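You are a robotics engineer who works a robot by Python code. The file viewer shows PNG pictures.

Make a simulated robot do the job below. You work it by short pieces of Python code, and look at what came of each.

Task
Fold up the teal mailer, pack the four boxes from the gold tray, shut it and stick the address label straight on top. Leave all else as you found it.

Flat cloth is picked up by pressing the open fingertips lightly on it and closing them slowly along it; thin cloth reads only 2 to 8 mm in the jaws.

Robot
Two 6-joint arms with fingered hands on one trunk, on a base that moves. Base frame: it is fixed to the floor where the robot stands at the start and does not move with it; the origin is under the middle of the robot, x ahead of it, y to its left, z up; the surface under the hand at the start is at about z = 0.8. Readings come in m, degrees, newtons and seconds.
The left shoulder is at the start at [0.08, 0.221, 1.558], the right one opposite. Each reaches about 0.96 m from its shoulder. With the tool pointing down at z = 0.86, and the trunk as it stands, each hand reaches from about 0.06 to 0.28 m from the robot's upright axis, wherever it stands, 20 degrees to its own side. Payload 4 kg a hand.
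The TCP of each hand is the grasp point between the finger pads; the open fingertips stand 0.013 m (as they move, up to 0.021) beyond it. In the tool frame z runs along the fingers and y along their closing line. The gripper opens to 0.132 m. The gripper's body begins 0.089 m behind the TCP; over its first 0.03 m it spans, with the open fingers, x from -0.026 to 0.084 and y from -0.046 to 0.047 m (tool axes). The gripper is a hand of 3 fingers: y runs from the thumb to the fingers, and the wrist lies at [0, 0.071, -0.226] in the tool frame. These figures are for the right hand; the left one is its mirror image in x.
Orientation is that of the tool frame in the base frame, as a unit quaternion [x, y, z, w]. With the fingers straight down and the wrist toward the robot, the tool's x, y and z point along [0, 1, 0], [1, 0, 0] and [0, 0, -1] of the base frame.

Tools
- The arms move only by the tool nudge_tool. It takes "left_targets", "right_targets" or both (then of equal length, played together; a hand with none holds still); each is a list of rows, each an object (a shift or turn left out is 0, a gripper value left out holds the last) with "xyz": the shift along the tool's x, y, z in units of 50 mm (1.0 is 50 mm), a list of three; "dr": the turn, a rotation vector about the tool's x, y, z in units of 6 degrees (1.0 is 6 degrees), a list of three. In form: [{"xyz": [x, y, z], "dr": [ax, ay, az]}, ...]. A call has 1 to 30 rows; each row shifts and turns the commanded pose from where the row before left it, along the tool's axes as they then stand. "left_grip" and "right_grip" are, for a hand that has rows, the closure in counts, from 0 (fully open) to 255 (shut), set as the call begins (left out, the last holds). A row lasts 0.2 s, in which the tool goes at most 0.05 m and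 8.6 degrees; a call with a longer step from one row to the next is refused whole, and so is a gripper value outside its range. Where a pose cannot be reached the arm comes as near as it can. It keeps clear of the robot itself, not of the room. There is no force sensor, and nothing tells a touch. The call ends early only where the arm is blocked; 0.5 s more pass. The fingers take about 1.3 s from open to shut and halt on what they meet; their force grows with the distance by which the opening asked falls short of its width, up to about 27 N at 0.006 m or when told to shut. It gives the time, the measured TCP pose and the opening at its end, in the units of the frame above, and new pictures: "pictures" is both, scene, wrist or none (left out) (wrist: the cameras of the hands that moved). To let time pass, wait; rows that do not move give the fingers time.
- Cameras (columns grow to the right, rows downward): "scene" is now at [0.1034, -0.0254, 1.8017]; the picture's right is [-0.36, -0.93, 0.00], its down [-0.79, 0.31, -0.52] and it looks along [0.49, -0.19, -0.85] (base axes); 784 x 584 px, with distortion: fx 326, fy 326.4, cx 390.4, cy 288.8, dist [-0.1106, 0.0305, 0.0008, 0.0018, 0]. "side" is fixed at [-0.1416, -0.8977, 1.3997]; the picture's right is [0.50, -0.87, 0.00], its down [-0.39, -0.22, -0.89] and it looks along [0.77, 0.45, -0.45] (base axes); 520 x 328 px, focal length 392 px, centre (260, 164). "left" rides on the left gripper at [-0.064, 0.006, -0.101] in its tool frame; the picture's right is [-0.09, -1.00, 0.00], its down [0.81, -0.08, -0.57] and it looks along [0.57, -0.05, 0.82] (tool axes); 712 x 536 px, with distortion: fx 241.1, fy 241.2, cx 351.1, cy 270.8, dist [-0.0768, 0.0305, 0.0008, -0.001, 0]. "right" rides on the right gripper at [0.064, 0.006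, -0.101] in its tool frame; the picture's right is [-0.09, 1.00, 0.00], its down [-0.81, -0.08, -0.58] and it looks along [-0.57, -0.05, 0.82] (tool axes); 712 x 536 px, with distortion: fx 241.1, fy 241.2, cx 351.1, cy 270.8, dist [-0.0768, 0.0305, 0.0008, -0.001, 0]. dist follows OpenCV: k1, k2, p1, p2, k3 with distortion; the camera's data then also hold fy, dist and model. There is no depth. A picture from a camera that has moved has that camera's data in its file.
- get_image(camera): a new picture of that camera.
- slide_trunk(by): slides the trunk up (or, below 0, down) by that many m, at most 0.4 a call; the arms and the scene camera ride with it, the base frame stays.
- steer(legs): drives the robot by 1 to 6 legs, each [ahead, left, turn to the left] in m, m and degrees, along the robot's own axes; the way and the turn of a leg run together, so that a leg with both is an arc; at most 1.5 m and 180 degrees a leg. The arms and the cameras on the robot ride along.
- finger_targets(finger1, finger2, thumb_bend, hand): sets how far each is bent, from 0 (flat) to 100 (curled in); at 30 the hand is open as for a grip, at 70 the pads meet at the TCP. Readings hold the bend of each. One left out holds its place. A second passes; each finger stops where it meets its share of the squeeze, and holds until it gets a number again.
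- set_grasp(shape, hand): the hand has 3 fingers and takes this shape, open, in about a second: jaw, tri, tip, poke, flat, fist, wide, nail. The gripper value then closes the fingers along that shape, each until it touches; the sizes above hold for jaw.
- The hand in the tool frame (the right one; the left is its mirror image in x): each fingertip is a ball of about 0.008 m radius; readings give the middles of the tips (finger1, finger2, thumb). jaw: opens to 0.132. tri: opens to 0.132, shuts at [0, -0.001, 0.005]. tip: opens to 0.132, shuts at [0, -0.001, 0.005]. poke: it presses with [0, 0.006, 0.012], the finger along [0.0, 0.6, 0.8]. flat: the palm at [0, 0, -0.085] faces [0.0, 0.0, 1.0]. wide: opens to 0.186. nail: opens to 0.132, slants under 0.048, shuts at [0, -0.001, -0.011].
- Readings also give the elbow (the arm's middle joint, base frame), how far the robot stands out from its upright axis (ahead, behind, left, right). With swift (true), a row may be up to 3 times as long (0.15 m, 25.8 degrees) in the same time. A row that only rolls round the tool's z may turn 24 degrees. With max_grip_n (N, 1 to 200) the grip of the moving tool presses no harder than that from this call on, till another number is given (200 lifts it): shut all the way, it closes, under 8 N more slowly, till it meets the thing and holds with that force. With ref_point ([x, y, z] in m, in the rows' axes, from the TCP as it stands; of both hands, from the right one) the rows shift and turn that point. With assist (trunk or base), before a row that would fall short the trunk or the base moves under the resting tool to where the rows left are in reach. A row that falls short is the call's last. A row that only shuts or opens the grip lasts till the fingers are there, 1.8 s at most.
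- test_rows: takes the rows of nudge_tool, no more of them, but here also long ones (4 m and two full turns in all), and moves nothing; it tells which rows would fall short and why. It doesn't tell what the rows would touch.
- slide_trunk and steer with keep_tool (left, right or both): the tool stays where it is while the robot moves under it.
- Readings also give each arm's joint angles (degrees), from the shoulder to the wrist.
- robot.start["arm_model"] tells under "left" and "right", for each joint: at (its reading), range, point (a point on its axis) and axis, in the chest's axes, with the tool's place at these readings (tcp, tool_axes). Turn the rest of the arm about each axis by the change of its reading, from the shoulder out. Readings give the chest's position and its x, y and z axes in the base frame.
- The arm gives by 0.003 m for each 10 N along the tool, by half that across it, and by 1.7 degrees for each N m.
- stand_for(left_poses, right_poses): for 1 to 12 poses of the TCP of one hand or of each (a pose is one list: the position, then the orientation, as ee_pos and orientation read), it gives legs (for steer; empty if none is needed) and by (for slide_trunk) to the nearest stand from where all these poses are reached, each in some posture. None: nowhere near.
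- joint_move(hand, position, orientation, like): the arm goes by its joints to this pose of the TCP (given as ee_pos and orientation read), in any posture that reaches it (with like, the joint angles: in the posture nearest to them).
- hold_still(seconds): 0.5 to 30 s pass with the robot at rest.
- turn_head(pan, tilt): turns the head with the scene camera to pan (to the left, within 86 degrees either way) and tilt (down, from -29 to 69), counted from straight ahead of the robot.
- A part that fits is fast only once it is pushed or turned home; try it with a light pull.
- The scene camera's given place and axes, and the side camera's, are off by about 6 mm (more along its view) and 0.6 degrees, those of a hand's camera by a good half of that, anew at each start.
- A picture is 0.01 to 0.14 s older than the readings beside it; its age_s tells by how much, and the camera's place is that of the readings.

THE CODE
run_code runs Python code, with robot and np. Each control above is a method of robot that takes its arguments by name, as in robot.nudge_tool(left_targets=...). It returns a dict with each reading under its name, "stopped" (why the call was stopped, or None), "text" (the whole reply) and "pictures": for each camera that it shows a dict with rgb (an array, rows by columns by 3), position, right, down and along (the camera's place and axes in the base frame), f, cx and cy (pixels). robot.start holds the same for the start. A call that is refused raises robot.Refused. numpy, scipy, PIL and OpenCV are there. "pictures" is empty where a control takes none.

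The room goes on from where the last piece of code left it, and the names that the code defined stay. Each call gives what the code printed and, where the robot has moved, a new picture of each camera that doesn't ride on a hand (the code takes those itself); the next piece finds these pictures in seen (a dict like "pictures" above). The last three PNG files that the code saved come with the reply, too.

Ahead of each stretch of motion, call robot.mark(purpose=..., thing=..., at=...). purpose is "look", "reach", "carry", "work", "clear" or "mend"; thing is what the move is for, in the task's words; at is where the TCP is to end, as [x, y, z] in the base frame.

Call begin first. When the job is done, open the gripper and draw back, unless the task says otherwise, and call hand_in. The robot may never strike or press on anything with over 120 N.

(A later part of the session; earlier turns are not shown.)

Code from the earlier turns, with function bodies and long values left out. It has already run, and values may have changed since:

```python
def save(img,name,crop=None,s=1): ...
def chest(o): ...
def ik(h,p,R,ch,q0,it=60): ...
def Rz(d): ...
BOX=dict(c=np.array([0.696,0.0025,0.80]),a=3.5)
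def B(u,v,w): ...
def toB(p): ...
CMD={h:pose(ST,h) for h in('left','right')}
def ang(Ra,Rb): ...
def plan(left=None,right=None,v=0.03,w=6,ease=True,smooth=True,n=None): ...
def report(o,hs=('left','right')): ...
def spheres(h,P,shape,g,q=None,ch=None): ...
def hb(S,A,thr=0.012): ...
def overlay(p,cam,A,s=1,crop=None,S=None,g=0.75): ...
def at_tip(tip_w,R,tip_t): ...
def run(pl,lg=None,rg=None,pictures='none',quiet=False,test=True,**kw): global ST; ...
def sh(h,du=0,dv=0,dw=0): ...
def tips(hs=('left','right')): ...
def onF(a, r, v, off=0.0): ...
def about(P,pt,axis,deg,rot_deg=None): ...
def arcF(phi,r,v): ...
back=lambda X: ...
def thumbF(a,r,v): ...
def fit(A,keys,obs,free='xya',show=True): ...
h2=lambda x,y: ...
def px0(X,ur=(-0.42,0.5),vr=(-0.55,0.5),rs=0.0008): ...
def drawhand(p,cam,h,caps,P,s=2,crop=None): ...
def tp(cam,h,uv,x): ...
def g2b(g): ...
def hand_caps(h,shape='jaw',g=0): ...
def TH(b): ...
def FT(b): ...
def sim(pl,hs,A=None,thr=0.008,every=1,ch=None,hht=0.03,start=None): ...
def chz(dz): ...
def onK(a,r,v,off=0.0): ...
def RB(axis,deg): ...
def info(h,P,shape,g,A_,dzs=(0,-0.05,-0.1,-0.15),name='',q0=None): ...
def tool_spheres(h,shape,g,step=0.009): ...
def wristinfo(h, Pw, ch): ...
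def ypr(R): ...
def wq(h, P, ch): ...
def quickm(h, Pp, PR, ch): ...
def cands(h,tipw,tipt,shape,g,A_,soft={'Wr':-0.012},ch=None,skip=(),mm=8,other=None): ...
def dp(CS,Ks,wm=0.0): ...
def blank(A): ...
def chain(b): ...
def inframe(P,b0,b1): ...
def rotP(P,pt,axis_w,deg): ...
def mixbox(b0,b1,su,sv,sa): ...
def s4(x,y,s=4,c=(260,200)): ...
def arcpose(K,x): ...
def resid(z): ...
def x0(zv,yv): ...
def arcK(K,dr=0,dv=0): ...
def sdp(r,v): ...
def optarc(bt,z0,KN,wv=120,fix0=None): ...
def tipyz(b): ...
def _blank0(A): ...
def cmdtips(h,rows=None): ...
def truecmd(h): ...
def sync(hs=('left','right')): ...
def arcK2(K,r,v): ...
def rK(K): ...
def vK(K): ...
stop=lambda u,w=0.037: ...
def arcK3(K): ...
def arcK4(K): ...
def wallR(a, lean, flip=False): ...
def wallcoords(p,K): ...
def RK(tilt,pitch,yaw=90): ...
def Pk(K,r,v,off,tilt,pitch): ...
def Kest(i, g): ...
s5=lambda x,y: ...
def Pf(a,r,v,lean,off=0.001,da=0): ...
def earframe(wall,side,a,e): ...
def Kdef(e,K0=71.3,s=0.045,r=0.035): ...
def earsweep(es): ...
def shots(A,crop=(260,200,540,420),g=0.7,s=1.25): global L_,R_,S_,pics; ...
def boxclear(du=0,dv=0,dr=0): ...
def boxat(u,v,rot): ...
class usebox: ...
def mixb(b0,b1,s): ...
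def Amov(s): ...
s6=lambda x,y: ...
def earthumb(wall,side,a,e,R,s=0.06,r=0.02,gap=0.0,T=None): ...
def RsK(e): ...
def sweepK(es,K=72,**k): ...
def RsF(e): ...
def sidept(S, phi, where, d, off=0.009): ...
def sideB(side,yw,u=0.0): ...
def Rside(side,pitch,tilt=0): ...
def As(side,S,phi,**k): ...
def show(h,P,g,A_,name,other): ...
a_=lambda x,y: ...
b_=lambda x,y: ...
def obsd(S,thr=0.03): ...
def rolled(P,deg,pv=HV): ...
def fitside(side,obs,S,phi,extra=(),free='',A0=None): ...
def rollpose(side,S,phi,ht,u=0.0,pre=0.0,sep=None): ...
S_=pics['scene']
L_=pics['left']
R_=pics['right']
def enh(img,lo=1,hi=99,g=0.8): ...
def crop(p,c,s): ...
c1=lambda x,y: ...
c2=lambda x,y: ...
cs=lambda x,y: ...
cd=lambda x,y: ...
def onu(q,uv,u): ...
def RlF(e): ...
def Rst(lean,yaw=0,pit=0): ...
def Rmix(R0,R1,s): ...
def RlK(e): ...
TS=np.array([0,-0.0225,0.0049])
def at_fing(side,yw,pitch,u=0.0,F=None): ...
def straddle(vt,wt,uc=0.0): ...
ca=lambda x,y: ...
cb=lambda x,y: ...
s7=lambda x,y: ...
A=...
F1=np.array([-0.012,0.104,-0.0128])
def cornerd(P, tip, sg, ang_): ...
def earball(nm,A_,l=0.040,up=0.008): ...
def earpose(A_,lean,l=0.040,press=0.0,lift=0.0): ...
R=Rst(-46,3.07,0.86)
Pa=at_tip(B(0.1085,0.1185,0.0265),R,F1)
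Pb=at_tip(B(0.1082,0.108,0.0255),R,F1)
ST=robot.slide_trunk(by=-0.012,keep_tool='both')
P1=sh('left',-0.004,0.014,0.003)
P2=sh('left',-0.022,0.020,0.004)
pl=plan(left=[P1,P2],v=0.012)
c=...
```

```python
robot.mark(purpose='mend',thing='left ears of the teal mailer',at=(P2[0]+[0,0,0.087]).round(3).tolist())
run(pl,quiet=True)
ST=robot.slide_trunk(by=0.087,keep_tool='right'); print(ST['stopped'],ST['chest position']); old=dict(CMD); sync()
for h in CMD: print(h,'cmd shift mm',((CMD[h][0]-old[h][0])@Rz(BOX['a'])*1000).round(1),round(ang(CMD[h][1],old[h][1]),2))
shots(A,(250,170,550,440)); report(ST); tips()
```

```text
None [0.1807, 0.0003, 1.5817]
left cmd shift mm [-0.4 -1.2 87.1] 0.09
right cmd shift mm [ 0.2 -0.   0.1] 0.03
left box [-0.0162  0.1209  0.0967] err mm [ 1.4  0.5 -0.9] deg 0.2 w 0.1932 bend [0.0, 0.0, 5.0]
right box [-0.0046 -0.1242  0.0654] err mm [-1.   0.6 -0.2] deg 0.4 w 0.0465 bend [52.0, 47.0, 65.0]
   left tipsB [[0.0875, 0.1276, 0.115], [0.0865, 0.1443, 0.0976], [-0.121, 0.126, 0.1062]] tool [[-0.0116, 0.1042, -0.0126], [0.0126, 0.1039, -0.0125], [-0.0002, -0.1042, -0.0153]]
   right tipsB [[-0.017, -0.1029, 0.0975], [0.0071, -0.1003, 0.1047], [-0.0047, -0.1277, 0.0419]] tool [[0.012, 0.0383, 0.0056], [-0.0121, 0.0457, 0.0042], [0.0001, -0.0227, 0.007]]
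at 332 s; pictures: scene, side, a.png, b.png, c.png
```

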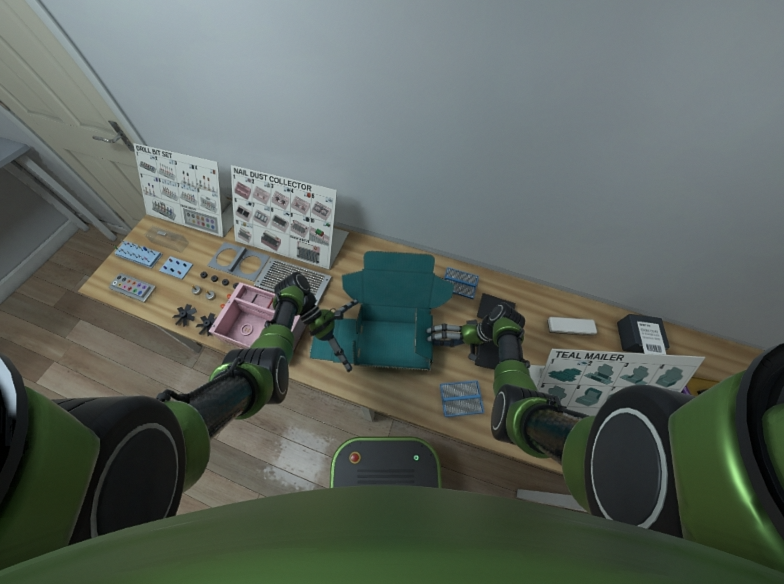

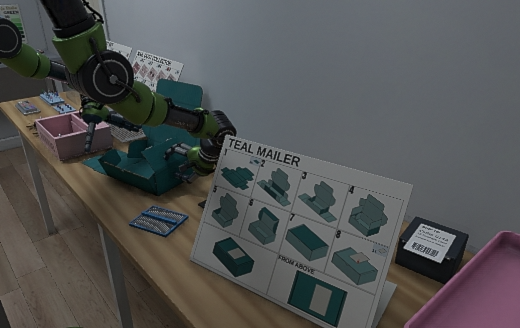

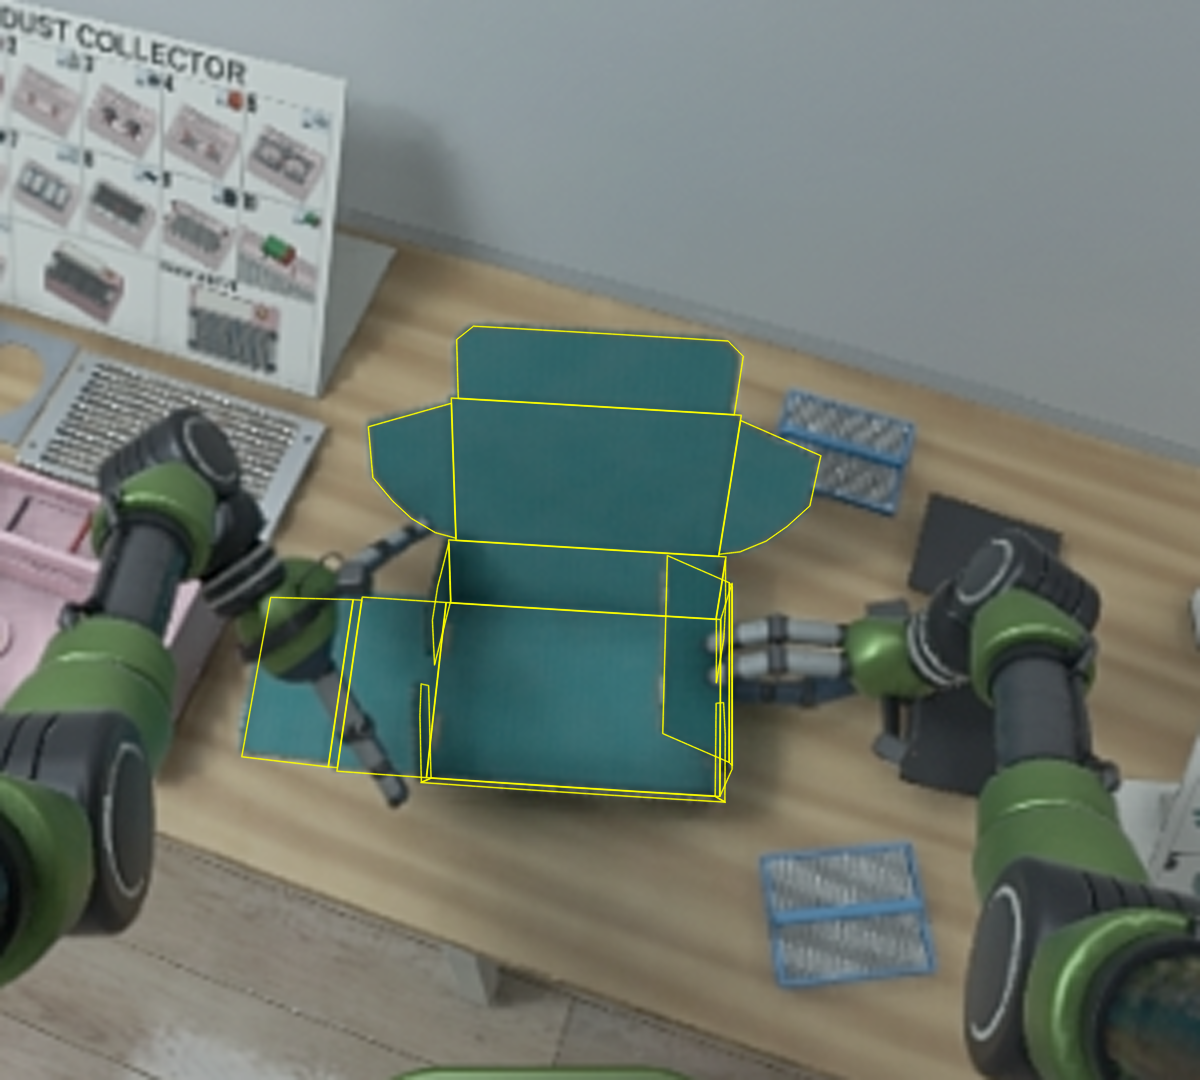

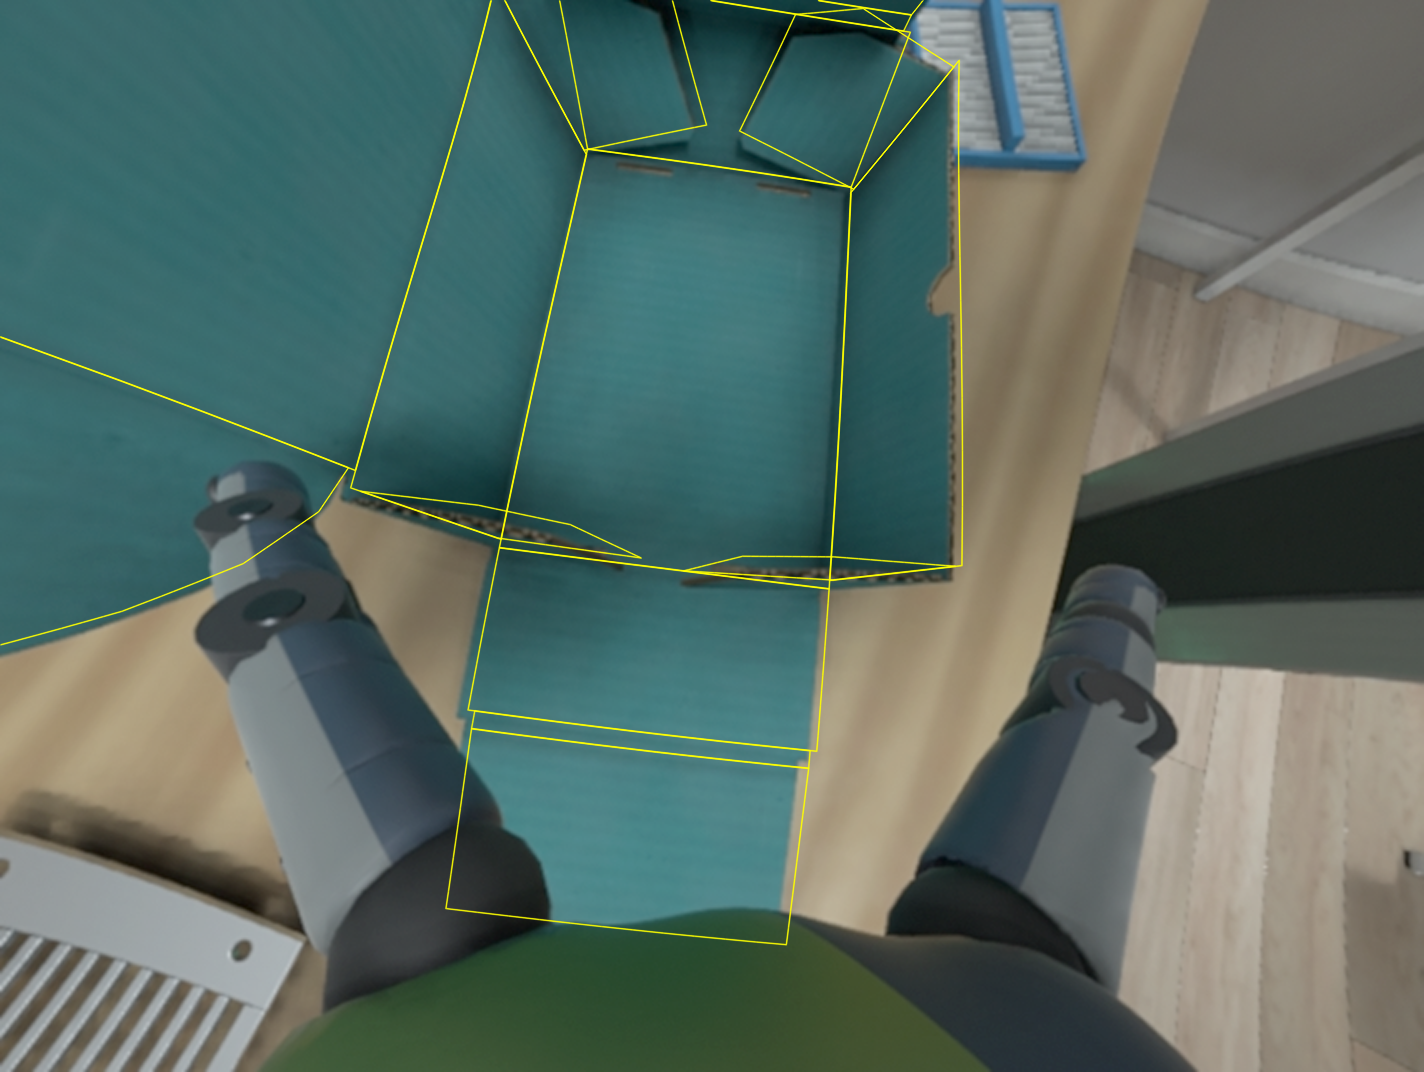

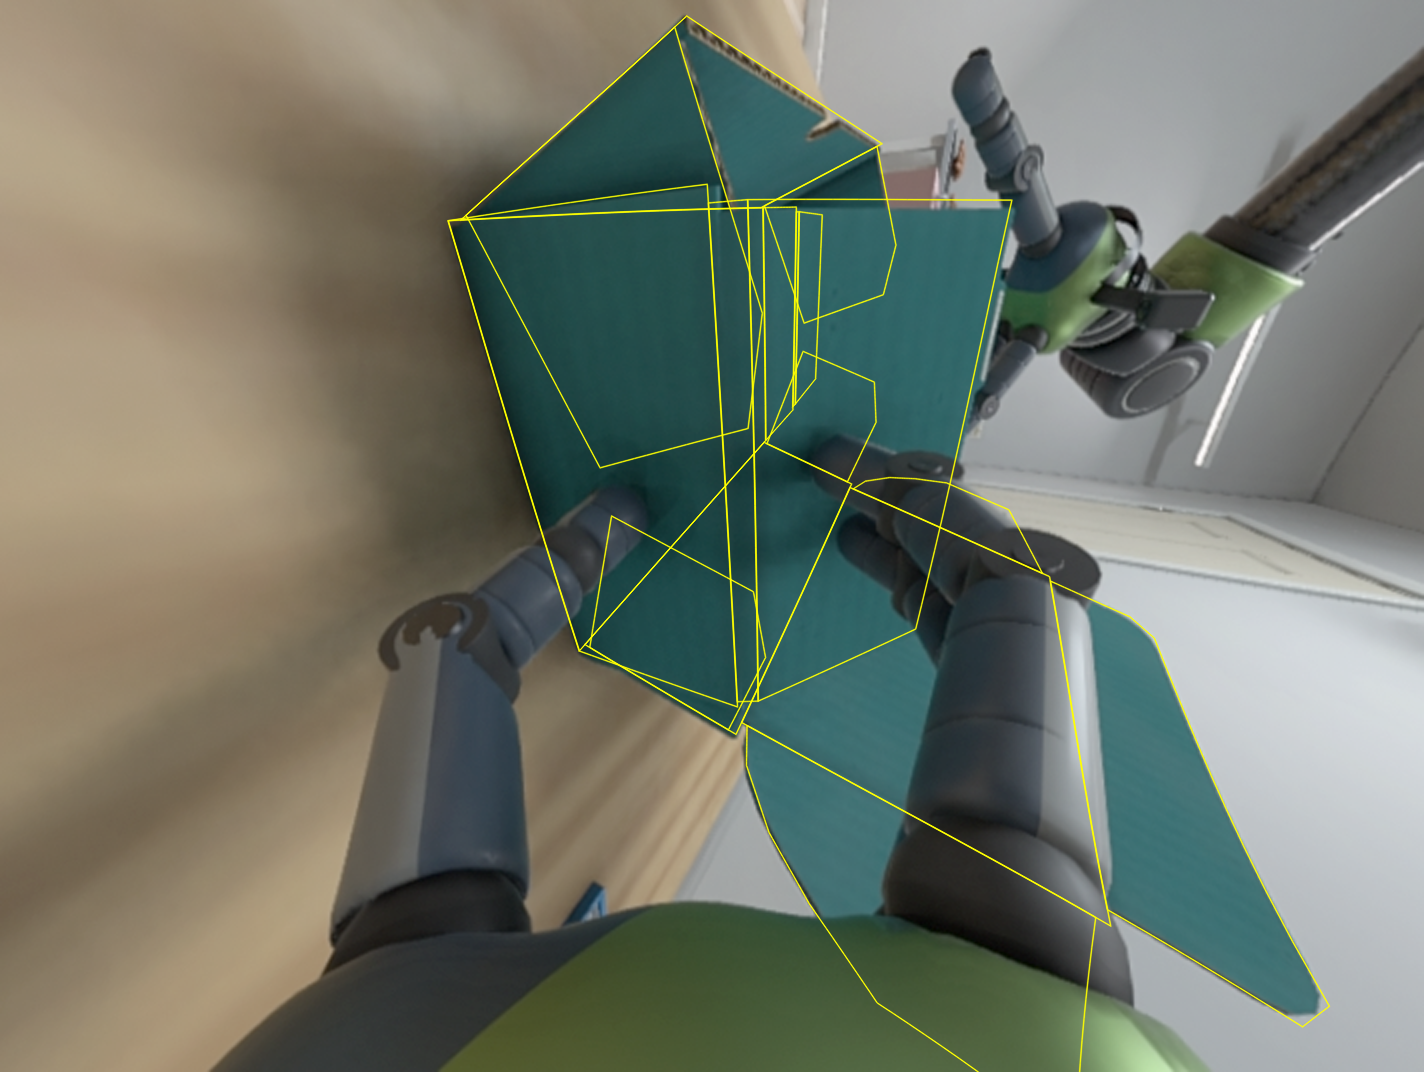

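```python
s8=lambda x,y:s4(x,y,4,(250,170))
save(crop(L_,(150,220,500,400),4),'a.png')
obs=[('left',L_,('Sl',1),h2(808,760)),('left',L_,('Sl',2),h2(458,716)),('left',L_,('Sl',0,1),h2(820,600)),('left',L_,('Sl',3,2),h2(488,560)),
 ('left',L_,('F',1,2),h2(951,560)),('left',L_,('F',1,2),h2(951,100)),('left',L_,('K',2,3),h2(360,502)),('left',L_,('F',2,3),h2(900,583)),
 ('left',L_,('eKl',1),h2(622,565)),('left',L_,('eFl',1),h2(682,581)),('left',L_,('eFl',2),h2(733,571)),
 ('right',R_,('Sr',0,3),h2(500,390)),('right',R_,('Sr',0,3),h2(582,645)),('right',R_,('Sr',0,1),h2(600,199)),
 ('scene',S_,('T',2,3),s8(600,334)),('scene',S_,('Il',1),s8(243,754)),('scene',S_,('Wl',5),s8(371,428))]
A=fit(A,['F','K','eKl','eFl','L'],obs,'xya')
save(overlay(L_,'left',A,4,(150,220,500,400),g=0.7),'b.png')
```

```text
{'F': 70.5, 'K': 64.2, 'eKl': 84.9, 'eFl': 82.8, 'L': 11.2} box [-0.0459 -0.0218  0.    ] -7.84 res [-0.  -0.5  0.4 -1.1  1.   1.   1.4  1.8 -0.1 -1.   0.1  0.  -3.2  0.1
 -0.4 -0.1  3.1 -0.2 -0.6  0.5 -1.3 -0.8 -1.1 -1.3]
at 332 s; pictures: a.png, b.png
```

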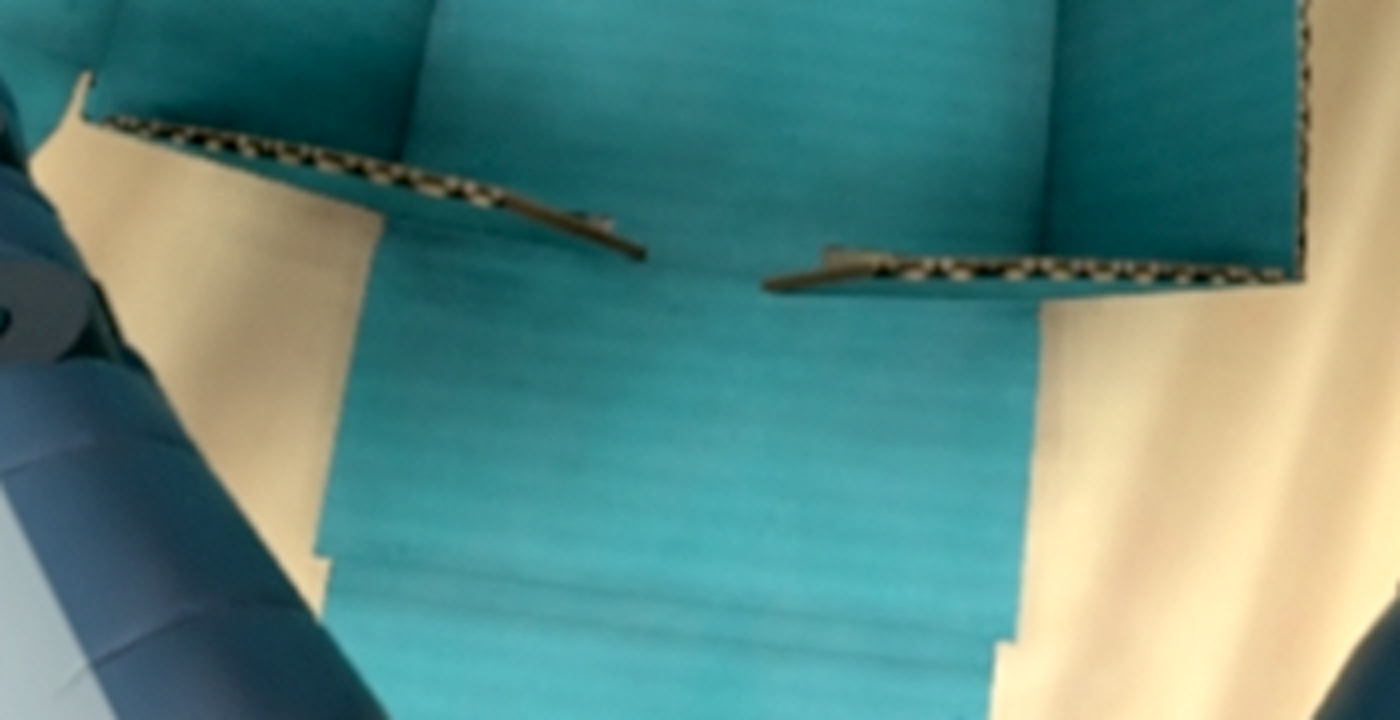

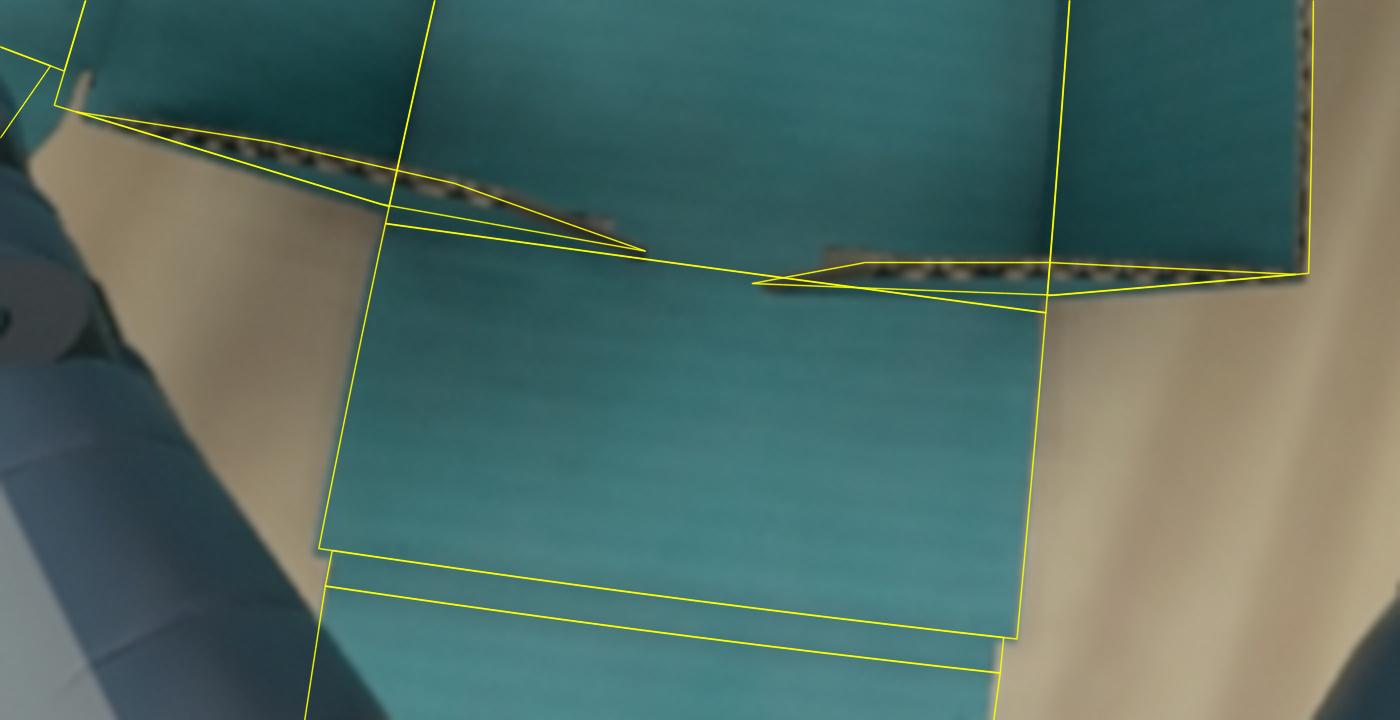

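```python
cc=lambda x,y:(150+x/4-0.375,220+y/4-0.375)
obs2=obs+[('left',L_,('eKl',2),cc(512,195)),('left',L_,('K',1,2),cc(118,40)),('left',L_,('eKl',4),cc(105,118))]
A=fit(A,['F','K','eKl','eFl','L'],obs2,'xya')
for lean in(-34,-38,-42):
    o=[]
    for A_,lift in((A,0.010),(A,-0.004),(dict(A,F=91,K=91),-0.004)):
        P,g,a,b=earpose(A_,lean,lift=lift); q,e=ik('left',*P,chest(ST),np.array(ST['left_joint angles']),300); o.append((q.round(0).astype(int).tolist(),round(float(e),4)))
    print(lean,o)
P,g,a,b=earpose(A,-38,lift=0.010); print(g,a,b)
pl=plan(left=[P],v=0.008,w=3)
sim(pl,{'left':('jaw',0,g),'right':('jaw',0,(47,64))},A,0.010,1)
for p,R in [CMD['left']]+pl['left']: print([toB(p+R@x).round(4).tolist() for x in(np.array([0,-0.066,0.004]),np.array([0.012,0.066,0.005]),np.array([0.012,0.085,0.0]))])
```

```text
{'F': 70.6, 'K': 69.7, 'eKl': 85.5, 'eFl': 83.1, 'L': 3.9} box [-0.0458 -0.0214  0.    ] -7.79 res [ 0.1 -0.2  0.5 -0.6  1.1  1.1  1.4  1.7  0.7 -0.7  4.9  1.2 -3.1  0.1
 -0.4 -0.1  3.4  0.1 -0.9  0.3 -1.4 -0.7 -1.5 -0.8  0.4 -0.4 -3.  -1.2
 -0.9]
-34 [([-2, 23, 0, 47, 22, -113, -20], 0.0), ([-2, 25, 0, 42, 22, -109, -22], 0.0002), ([-2, 25, 0, 39, 19, -106, -26], 0.0001)]
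-38 [([0, 24, 0, 43, 24, -112, -24], 0.0001), ([0, 26, 0, 37, 23, -108, -26], 0.0001), ([-1, 27, 0, 34, 21, -105, -31], 0.0001)]
-42 [([1, 26, 0, 38, 25, -110, -28], 0.0), ([1, 29, 0, 30, 25, -106, -30], 0.0), ([1, 31, 0, 26, 22, -102, -35], 0.0001)]
32.99984853058731 [-0.06566679  0.1198112   0.08670627] [0.06678508 0.11815936 0.08694939]
left rows 5 min margin 3 max err 0.0002 max joint step 2 end q [  -0.   24.    0.   43.   24. -112.  -24.]
0  L{eKl: (2, f22)}
1  L{eKl: (3, f22)}
2  L{eKl: (5, f22)}
3  L{eKl: (8, f22)}
[[-0.0859, 0.1097, 0.0937], [0.0455, 0.1258, 0.0865], [0.0641, 0.1306, 0.0902]]
[[-0.0827, 0.1113, 0.0941], [0.0491, 0.1246, 0.0882], [0.0678, 0.1289, 0.0923]]
[[-0.0782, 0.1135, 0.0947], [0.0539, 0.1229, 0.0906], [0.0728, 0.1266, 0.0949]]
[[-0.0733, 0.1159, 0.0954], [0.0592, 0.1211, 0.0931], [0.078, 0.124, 0.0978]]
[[-0.0687, 0.1181, 0.0962], [0.0639, 0.1194, 0.0954], [0.0828, 0.1215, 0.1003]]
[[-0.0652, 0.1198, 0.0967], [0.0673, 0.1181, 0.097], [0.0862, 0.1197, 0.1021]]
at 332 s; pictures: none, as the robot has not moved
```

```python
LEAN=-41
P,g,a,b=earpose(A,LEAN,lift=0.009); mid=((0.6*CMD['left'][0]+0.4*P[0])+[0,0,0.004],Rmix(CMD['left'][1],P[1],0.5))
pl=plan(left=[mid,P],v=0.007,w=3)
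sim(pl,{'left':('jaw',0,g),'right':('jaw',0,(47,64))},A,0.010,1)
robot.mark(purpose='reach',thing='left ears of the teal mailer',at=P[0].round(3).tolist())
run(pl,lg=round(g)); shots(A,(250,170,550,440)); report(ST); tips()
```

```text
left rows 4 min margin 3 max err 0.0002 max joint step 2 end q [   1.   26.    0.   39.   25. -111.  -27.]
0  L{eKl: (5, f22)}
1  L{eKl: (6, f22)}
2  L{eKl: (8, f22)}
left box [0.0014 0.1163 0.1024] err mm [ 0.9 -1.1 -0.8] deg 0.1 w 0.1142 bend [36.0, 35.0, 35.0]
left box [0.0014 0.1163 0.1024] err mm [ 0.9 -1.1 -0.8] deg 0.1 w 0.1142 bend [36.0, 35.0, 35.0]
right box [-0.0048 -0.1276  0.0656] err mm [-0.9  0.6 -0. ] deg 0.4 w 0.0464 bend [52.0, 47.0, 65.0]
   left tipsB [[0.0648, 0.0992, 0.1104], [0.0663, 0.117, 0.0958], [-0.0638, 0.1191, 0.0943]] tool [[-0.0116, 0.0649, 0.0051], [0.0114, 0.0641, 0.0044], [0.0007, -0.0656, 0.0043]]
   right tipsB [[-0.0174, -0.1064, 0.0977], [0.0067, -0.1037, 0.1049], [-0.0049, -0.1311, 0.0421]] tool [[0.012, 0.0383, 0.0056], [-0.0121, 0.0457, 0.0042], [0.0001, -0.0227, 0.007]]
at 333 s; pictures: scene, side, a.png, b.png, c.png
```

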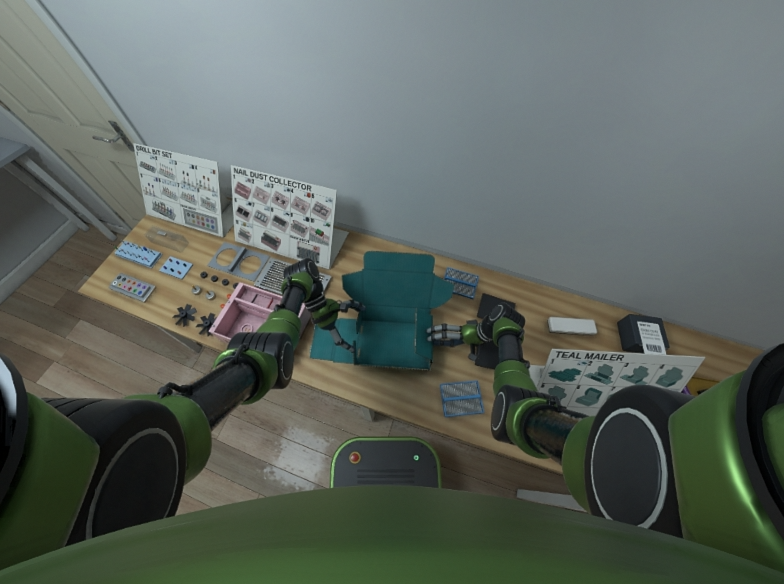

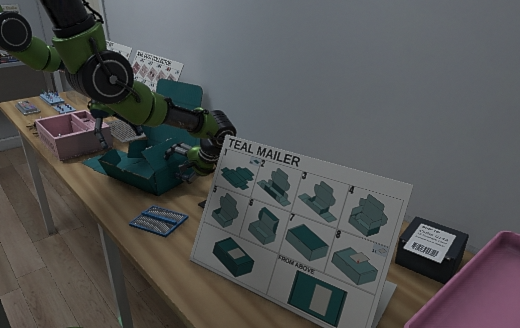

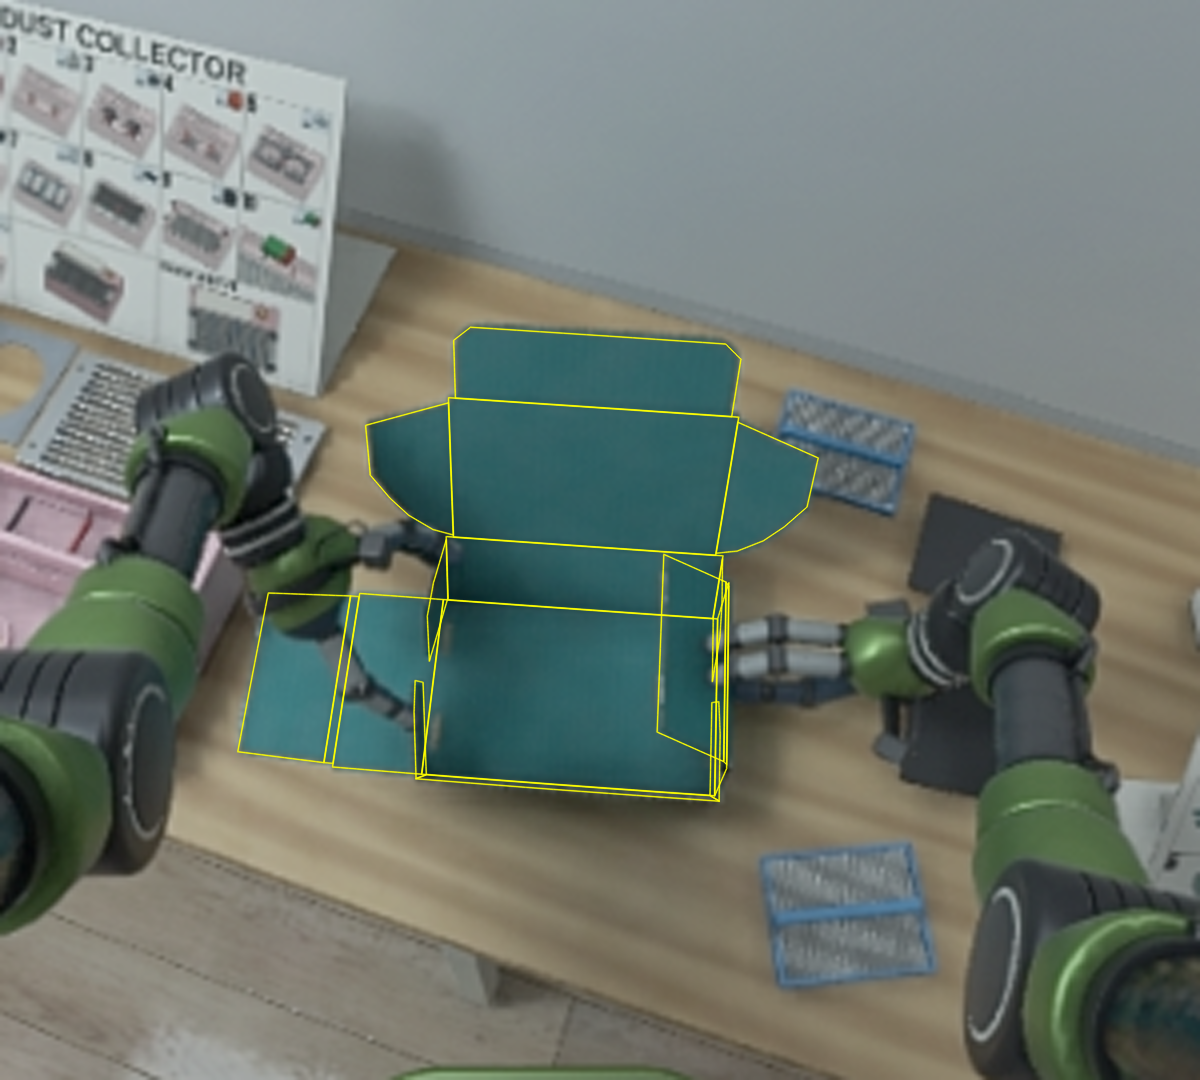

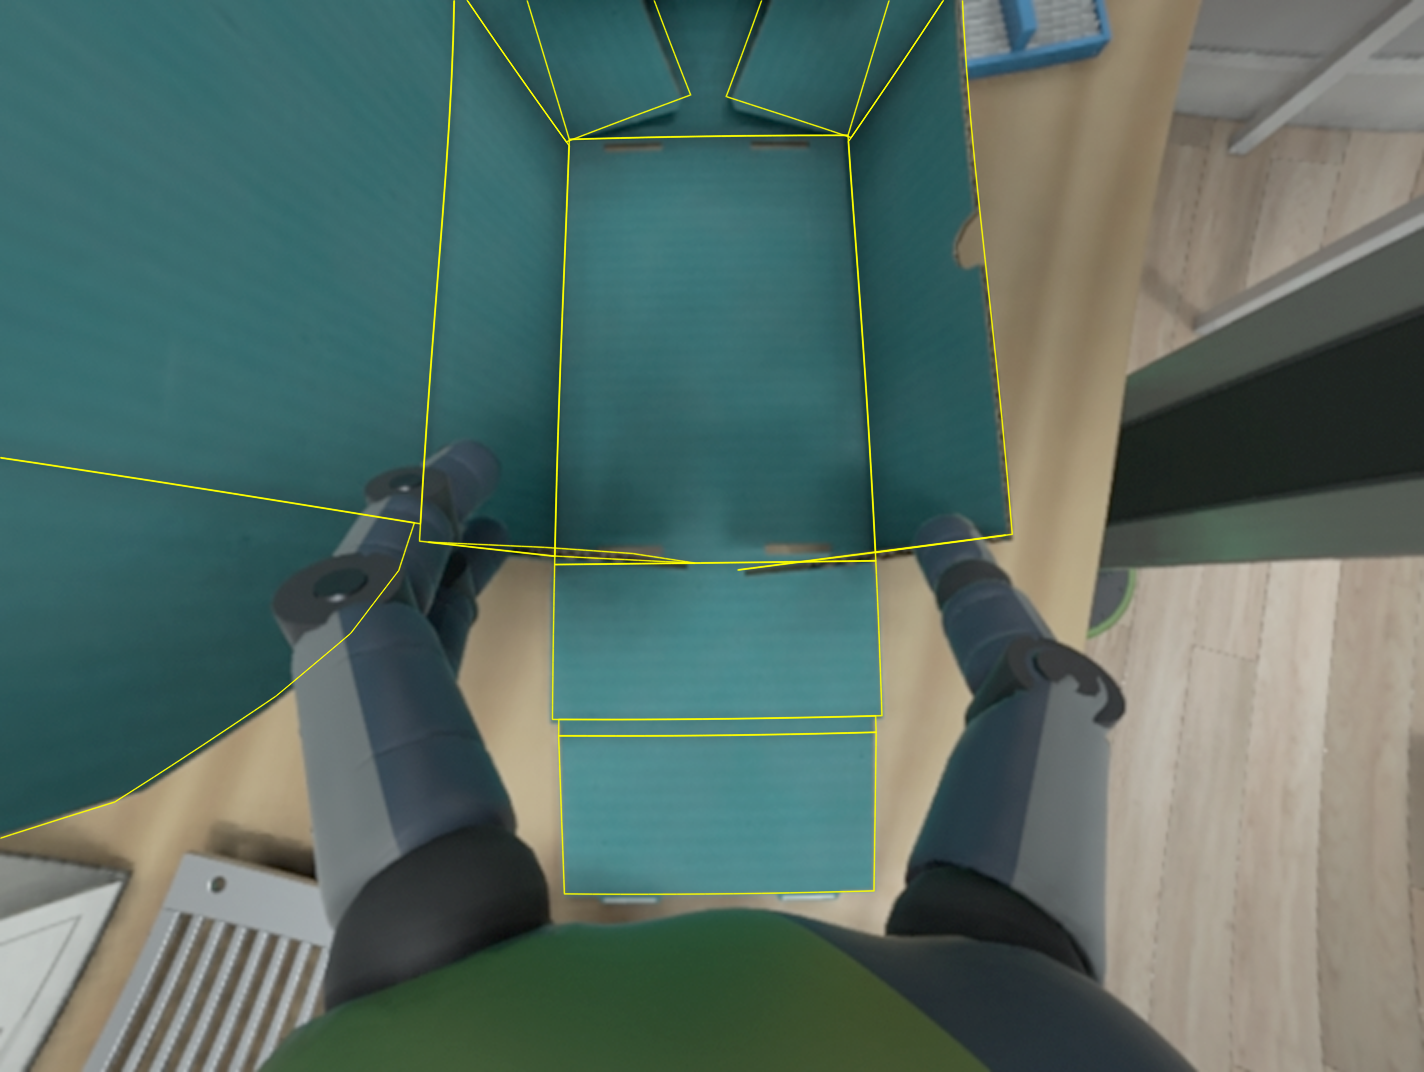

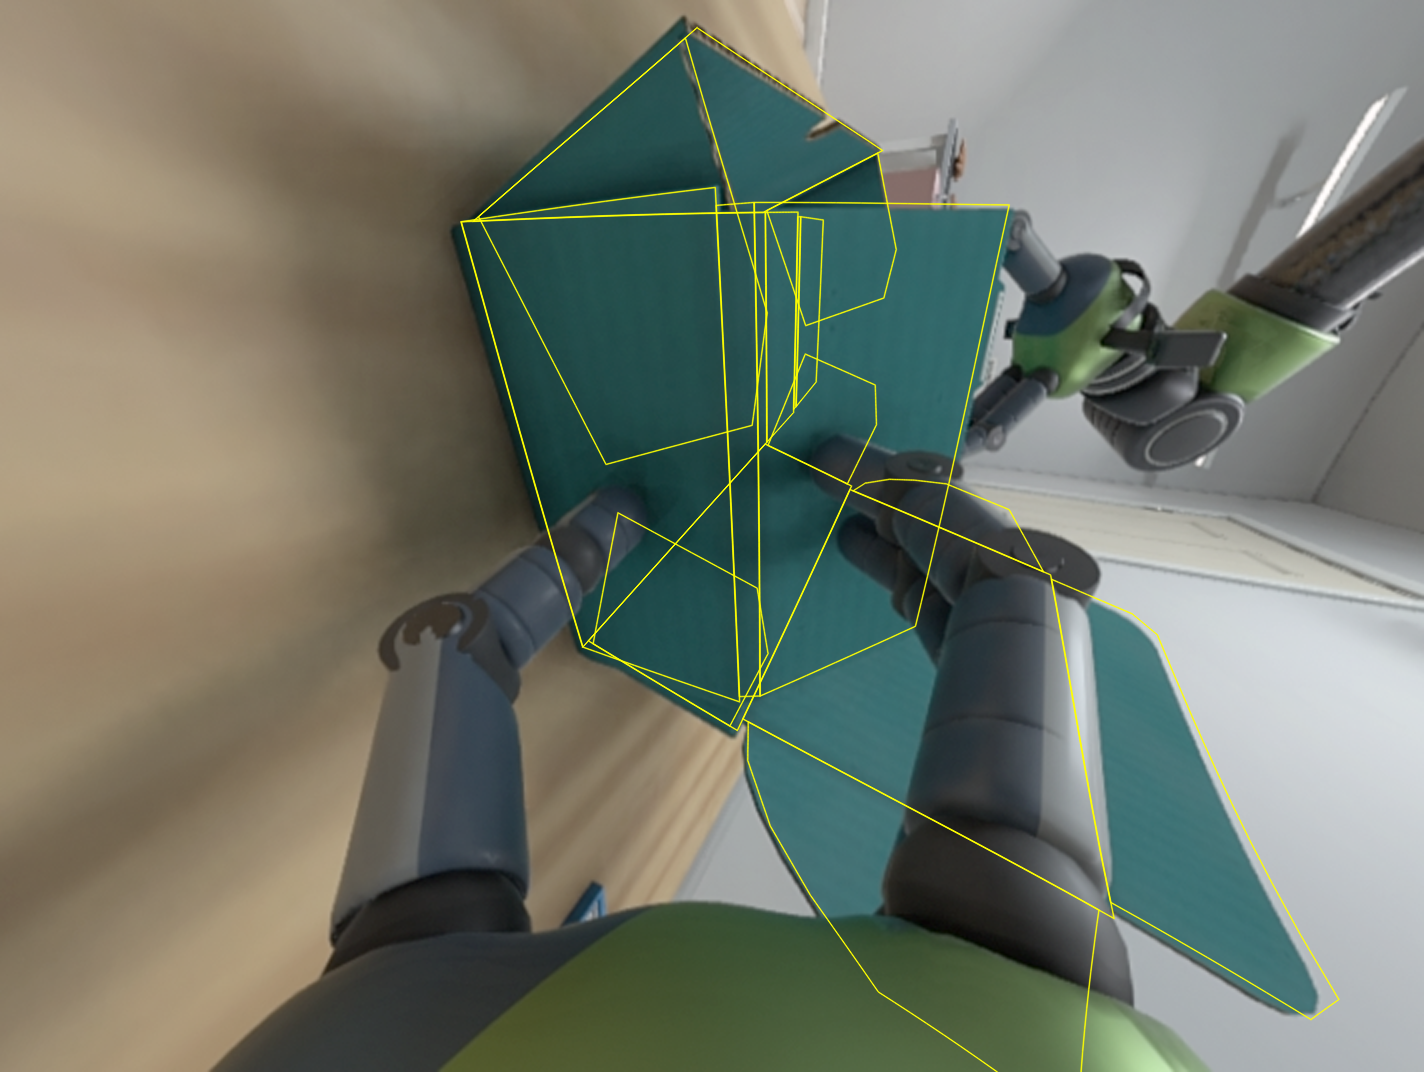

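```python
P,g,a,b=earpose(A,LEAN,press=0.004); P=(P[0]+Rz(BOX['a'])@[-0.0005,0.0008,0],P[1])
robot.mark(purpose='work',thing='left ears and walls of the teal mailer',at=P[0].round(3).tolist())
pl=plan(left=[P],v=0.005,w=3); run(pl); shots(A,(250,170,550,440)); report(ST); tips()
```

```text
left box [-0.001   0.1178  0.0905] err mm [-1.  -0.4  0.3] deg 0.2 w 0.1148 bend [35.0, 35.0, 35.0]
left box [-0.001   0.1178  0.0905] err mm [-1.  -0.4  0.3] deg 0.2 w 0.1148 bend [35.0, 35.0, 35.0]
right box [-0.0048 -0.1276  0.0657] err mm [-0.9  0.6  0.1] deg 0.4 w 0.0464 bend [52.0, 47.0, 65.0]
   left tipsB [[0.0637, 0.101, 0.0987], [0.0639, 0.1186, 0.0838], [-0.0662, 0.1205, 0.0826]] tool [[-0.0116, 0.0662, 0.0048], [0.0114, 0.0641, 0.0044], [0.0007, -0.0656, 0.0043]]
   right tipsB [[-0.0174, -0.1064, 0.0978], [0.0067, -0.1037, 0.105], [-0.0049, -0.1311, 0.0422]] tool [[0.012, 0.0383, 0.0056], [-0.0121, 0.0457, 0.0042], [0.0001, -0.0227, 0.007]]
at 334 s; pictures: scene, side, a.png, b.png, c.png
```

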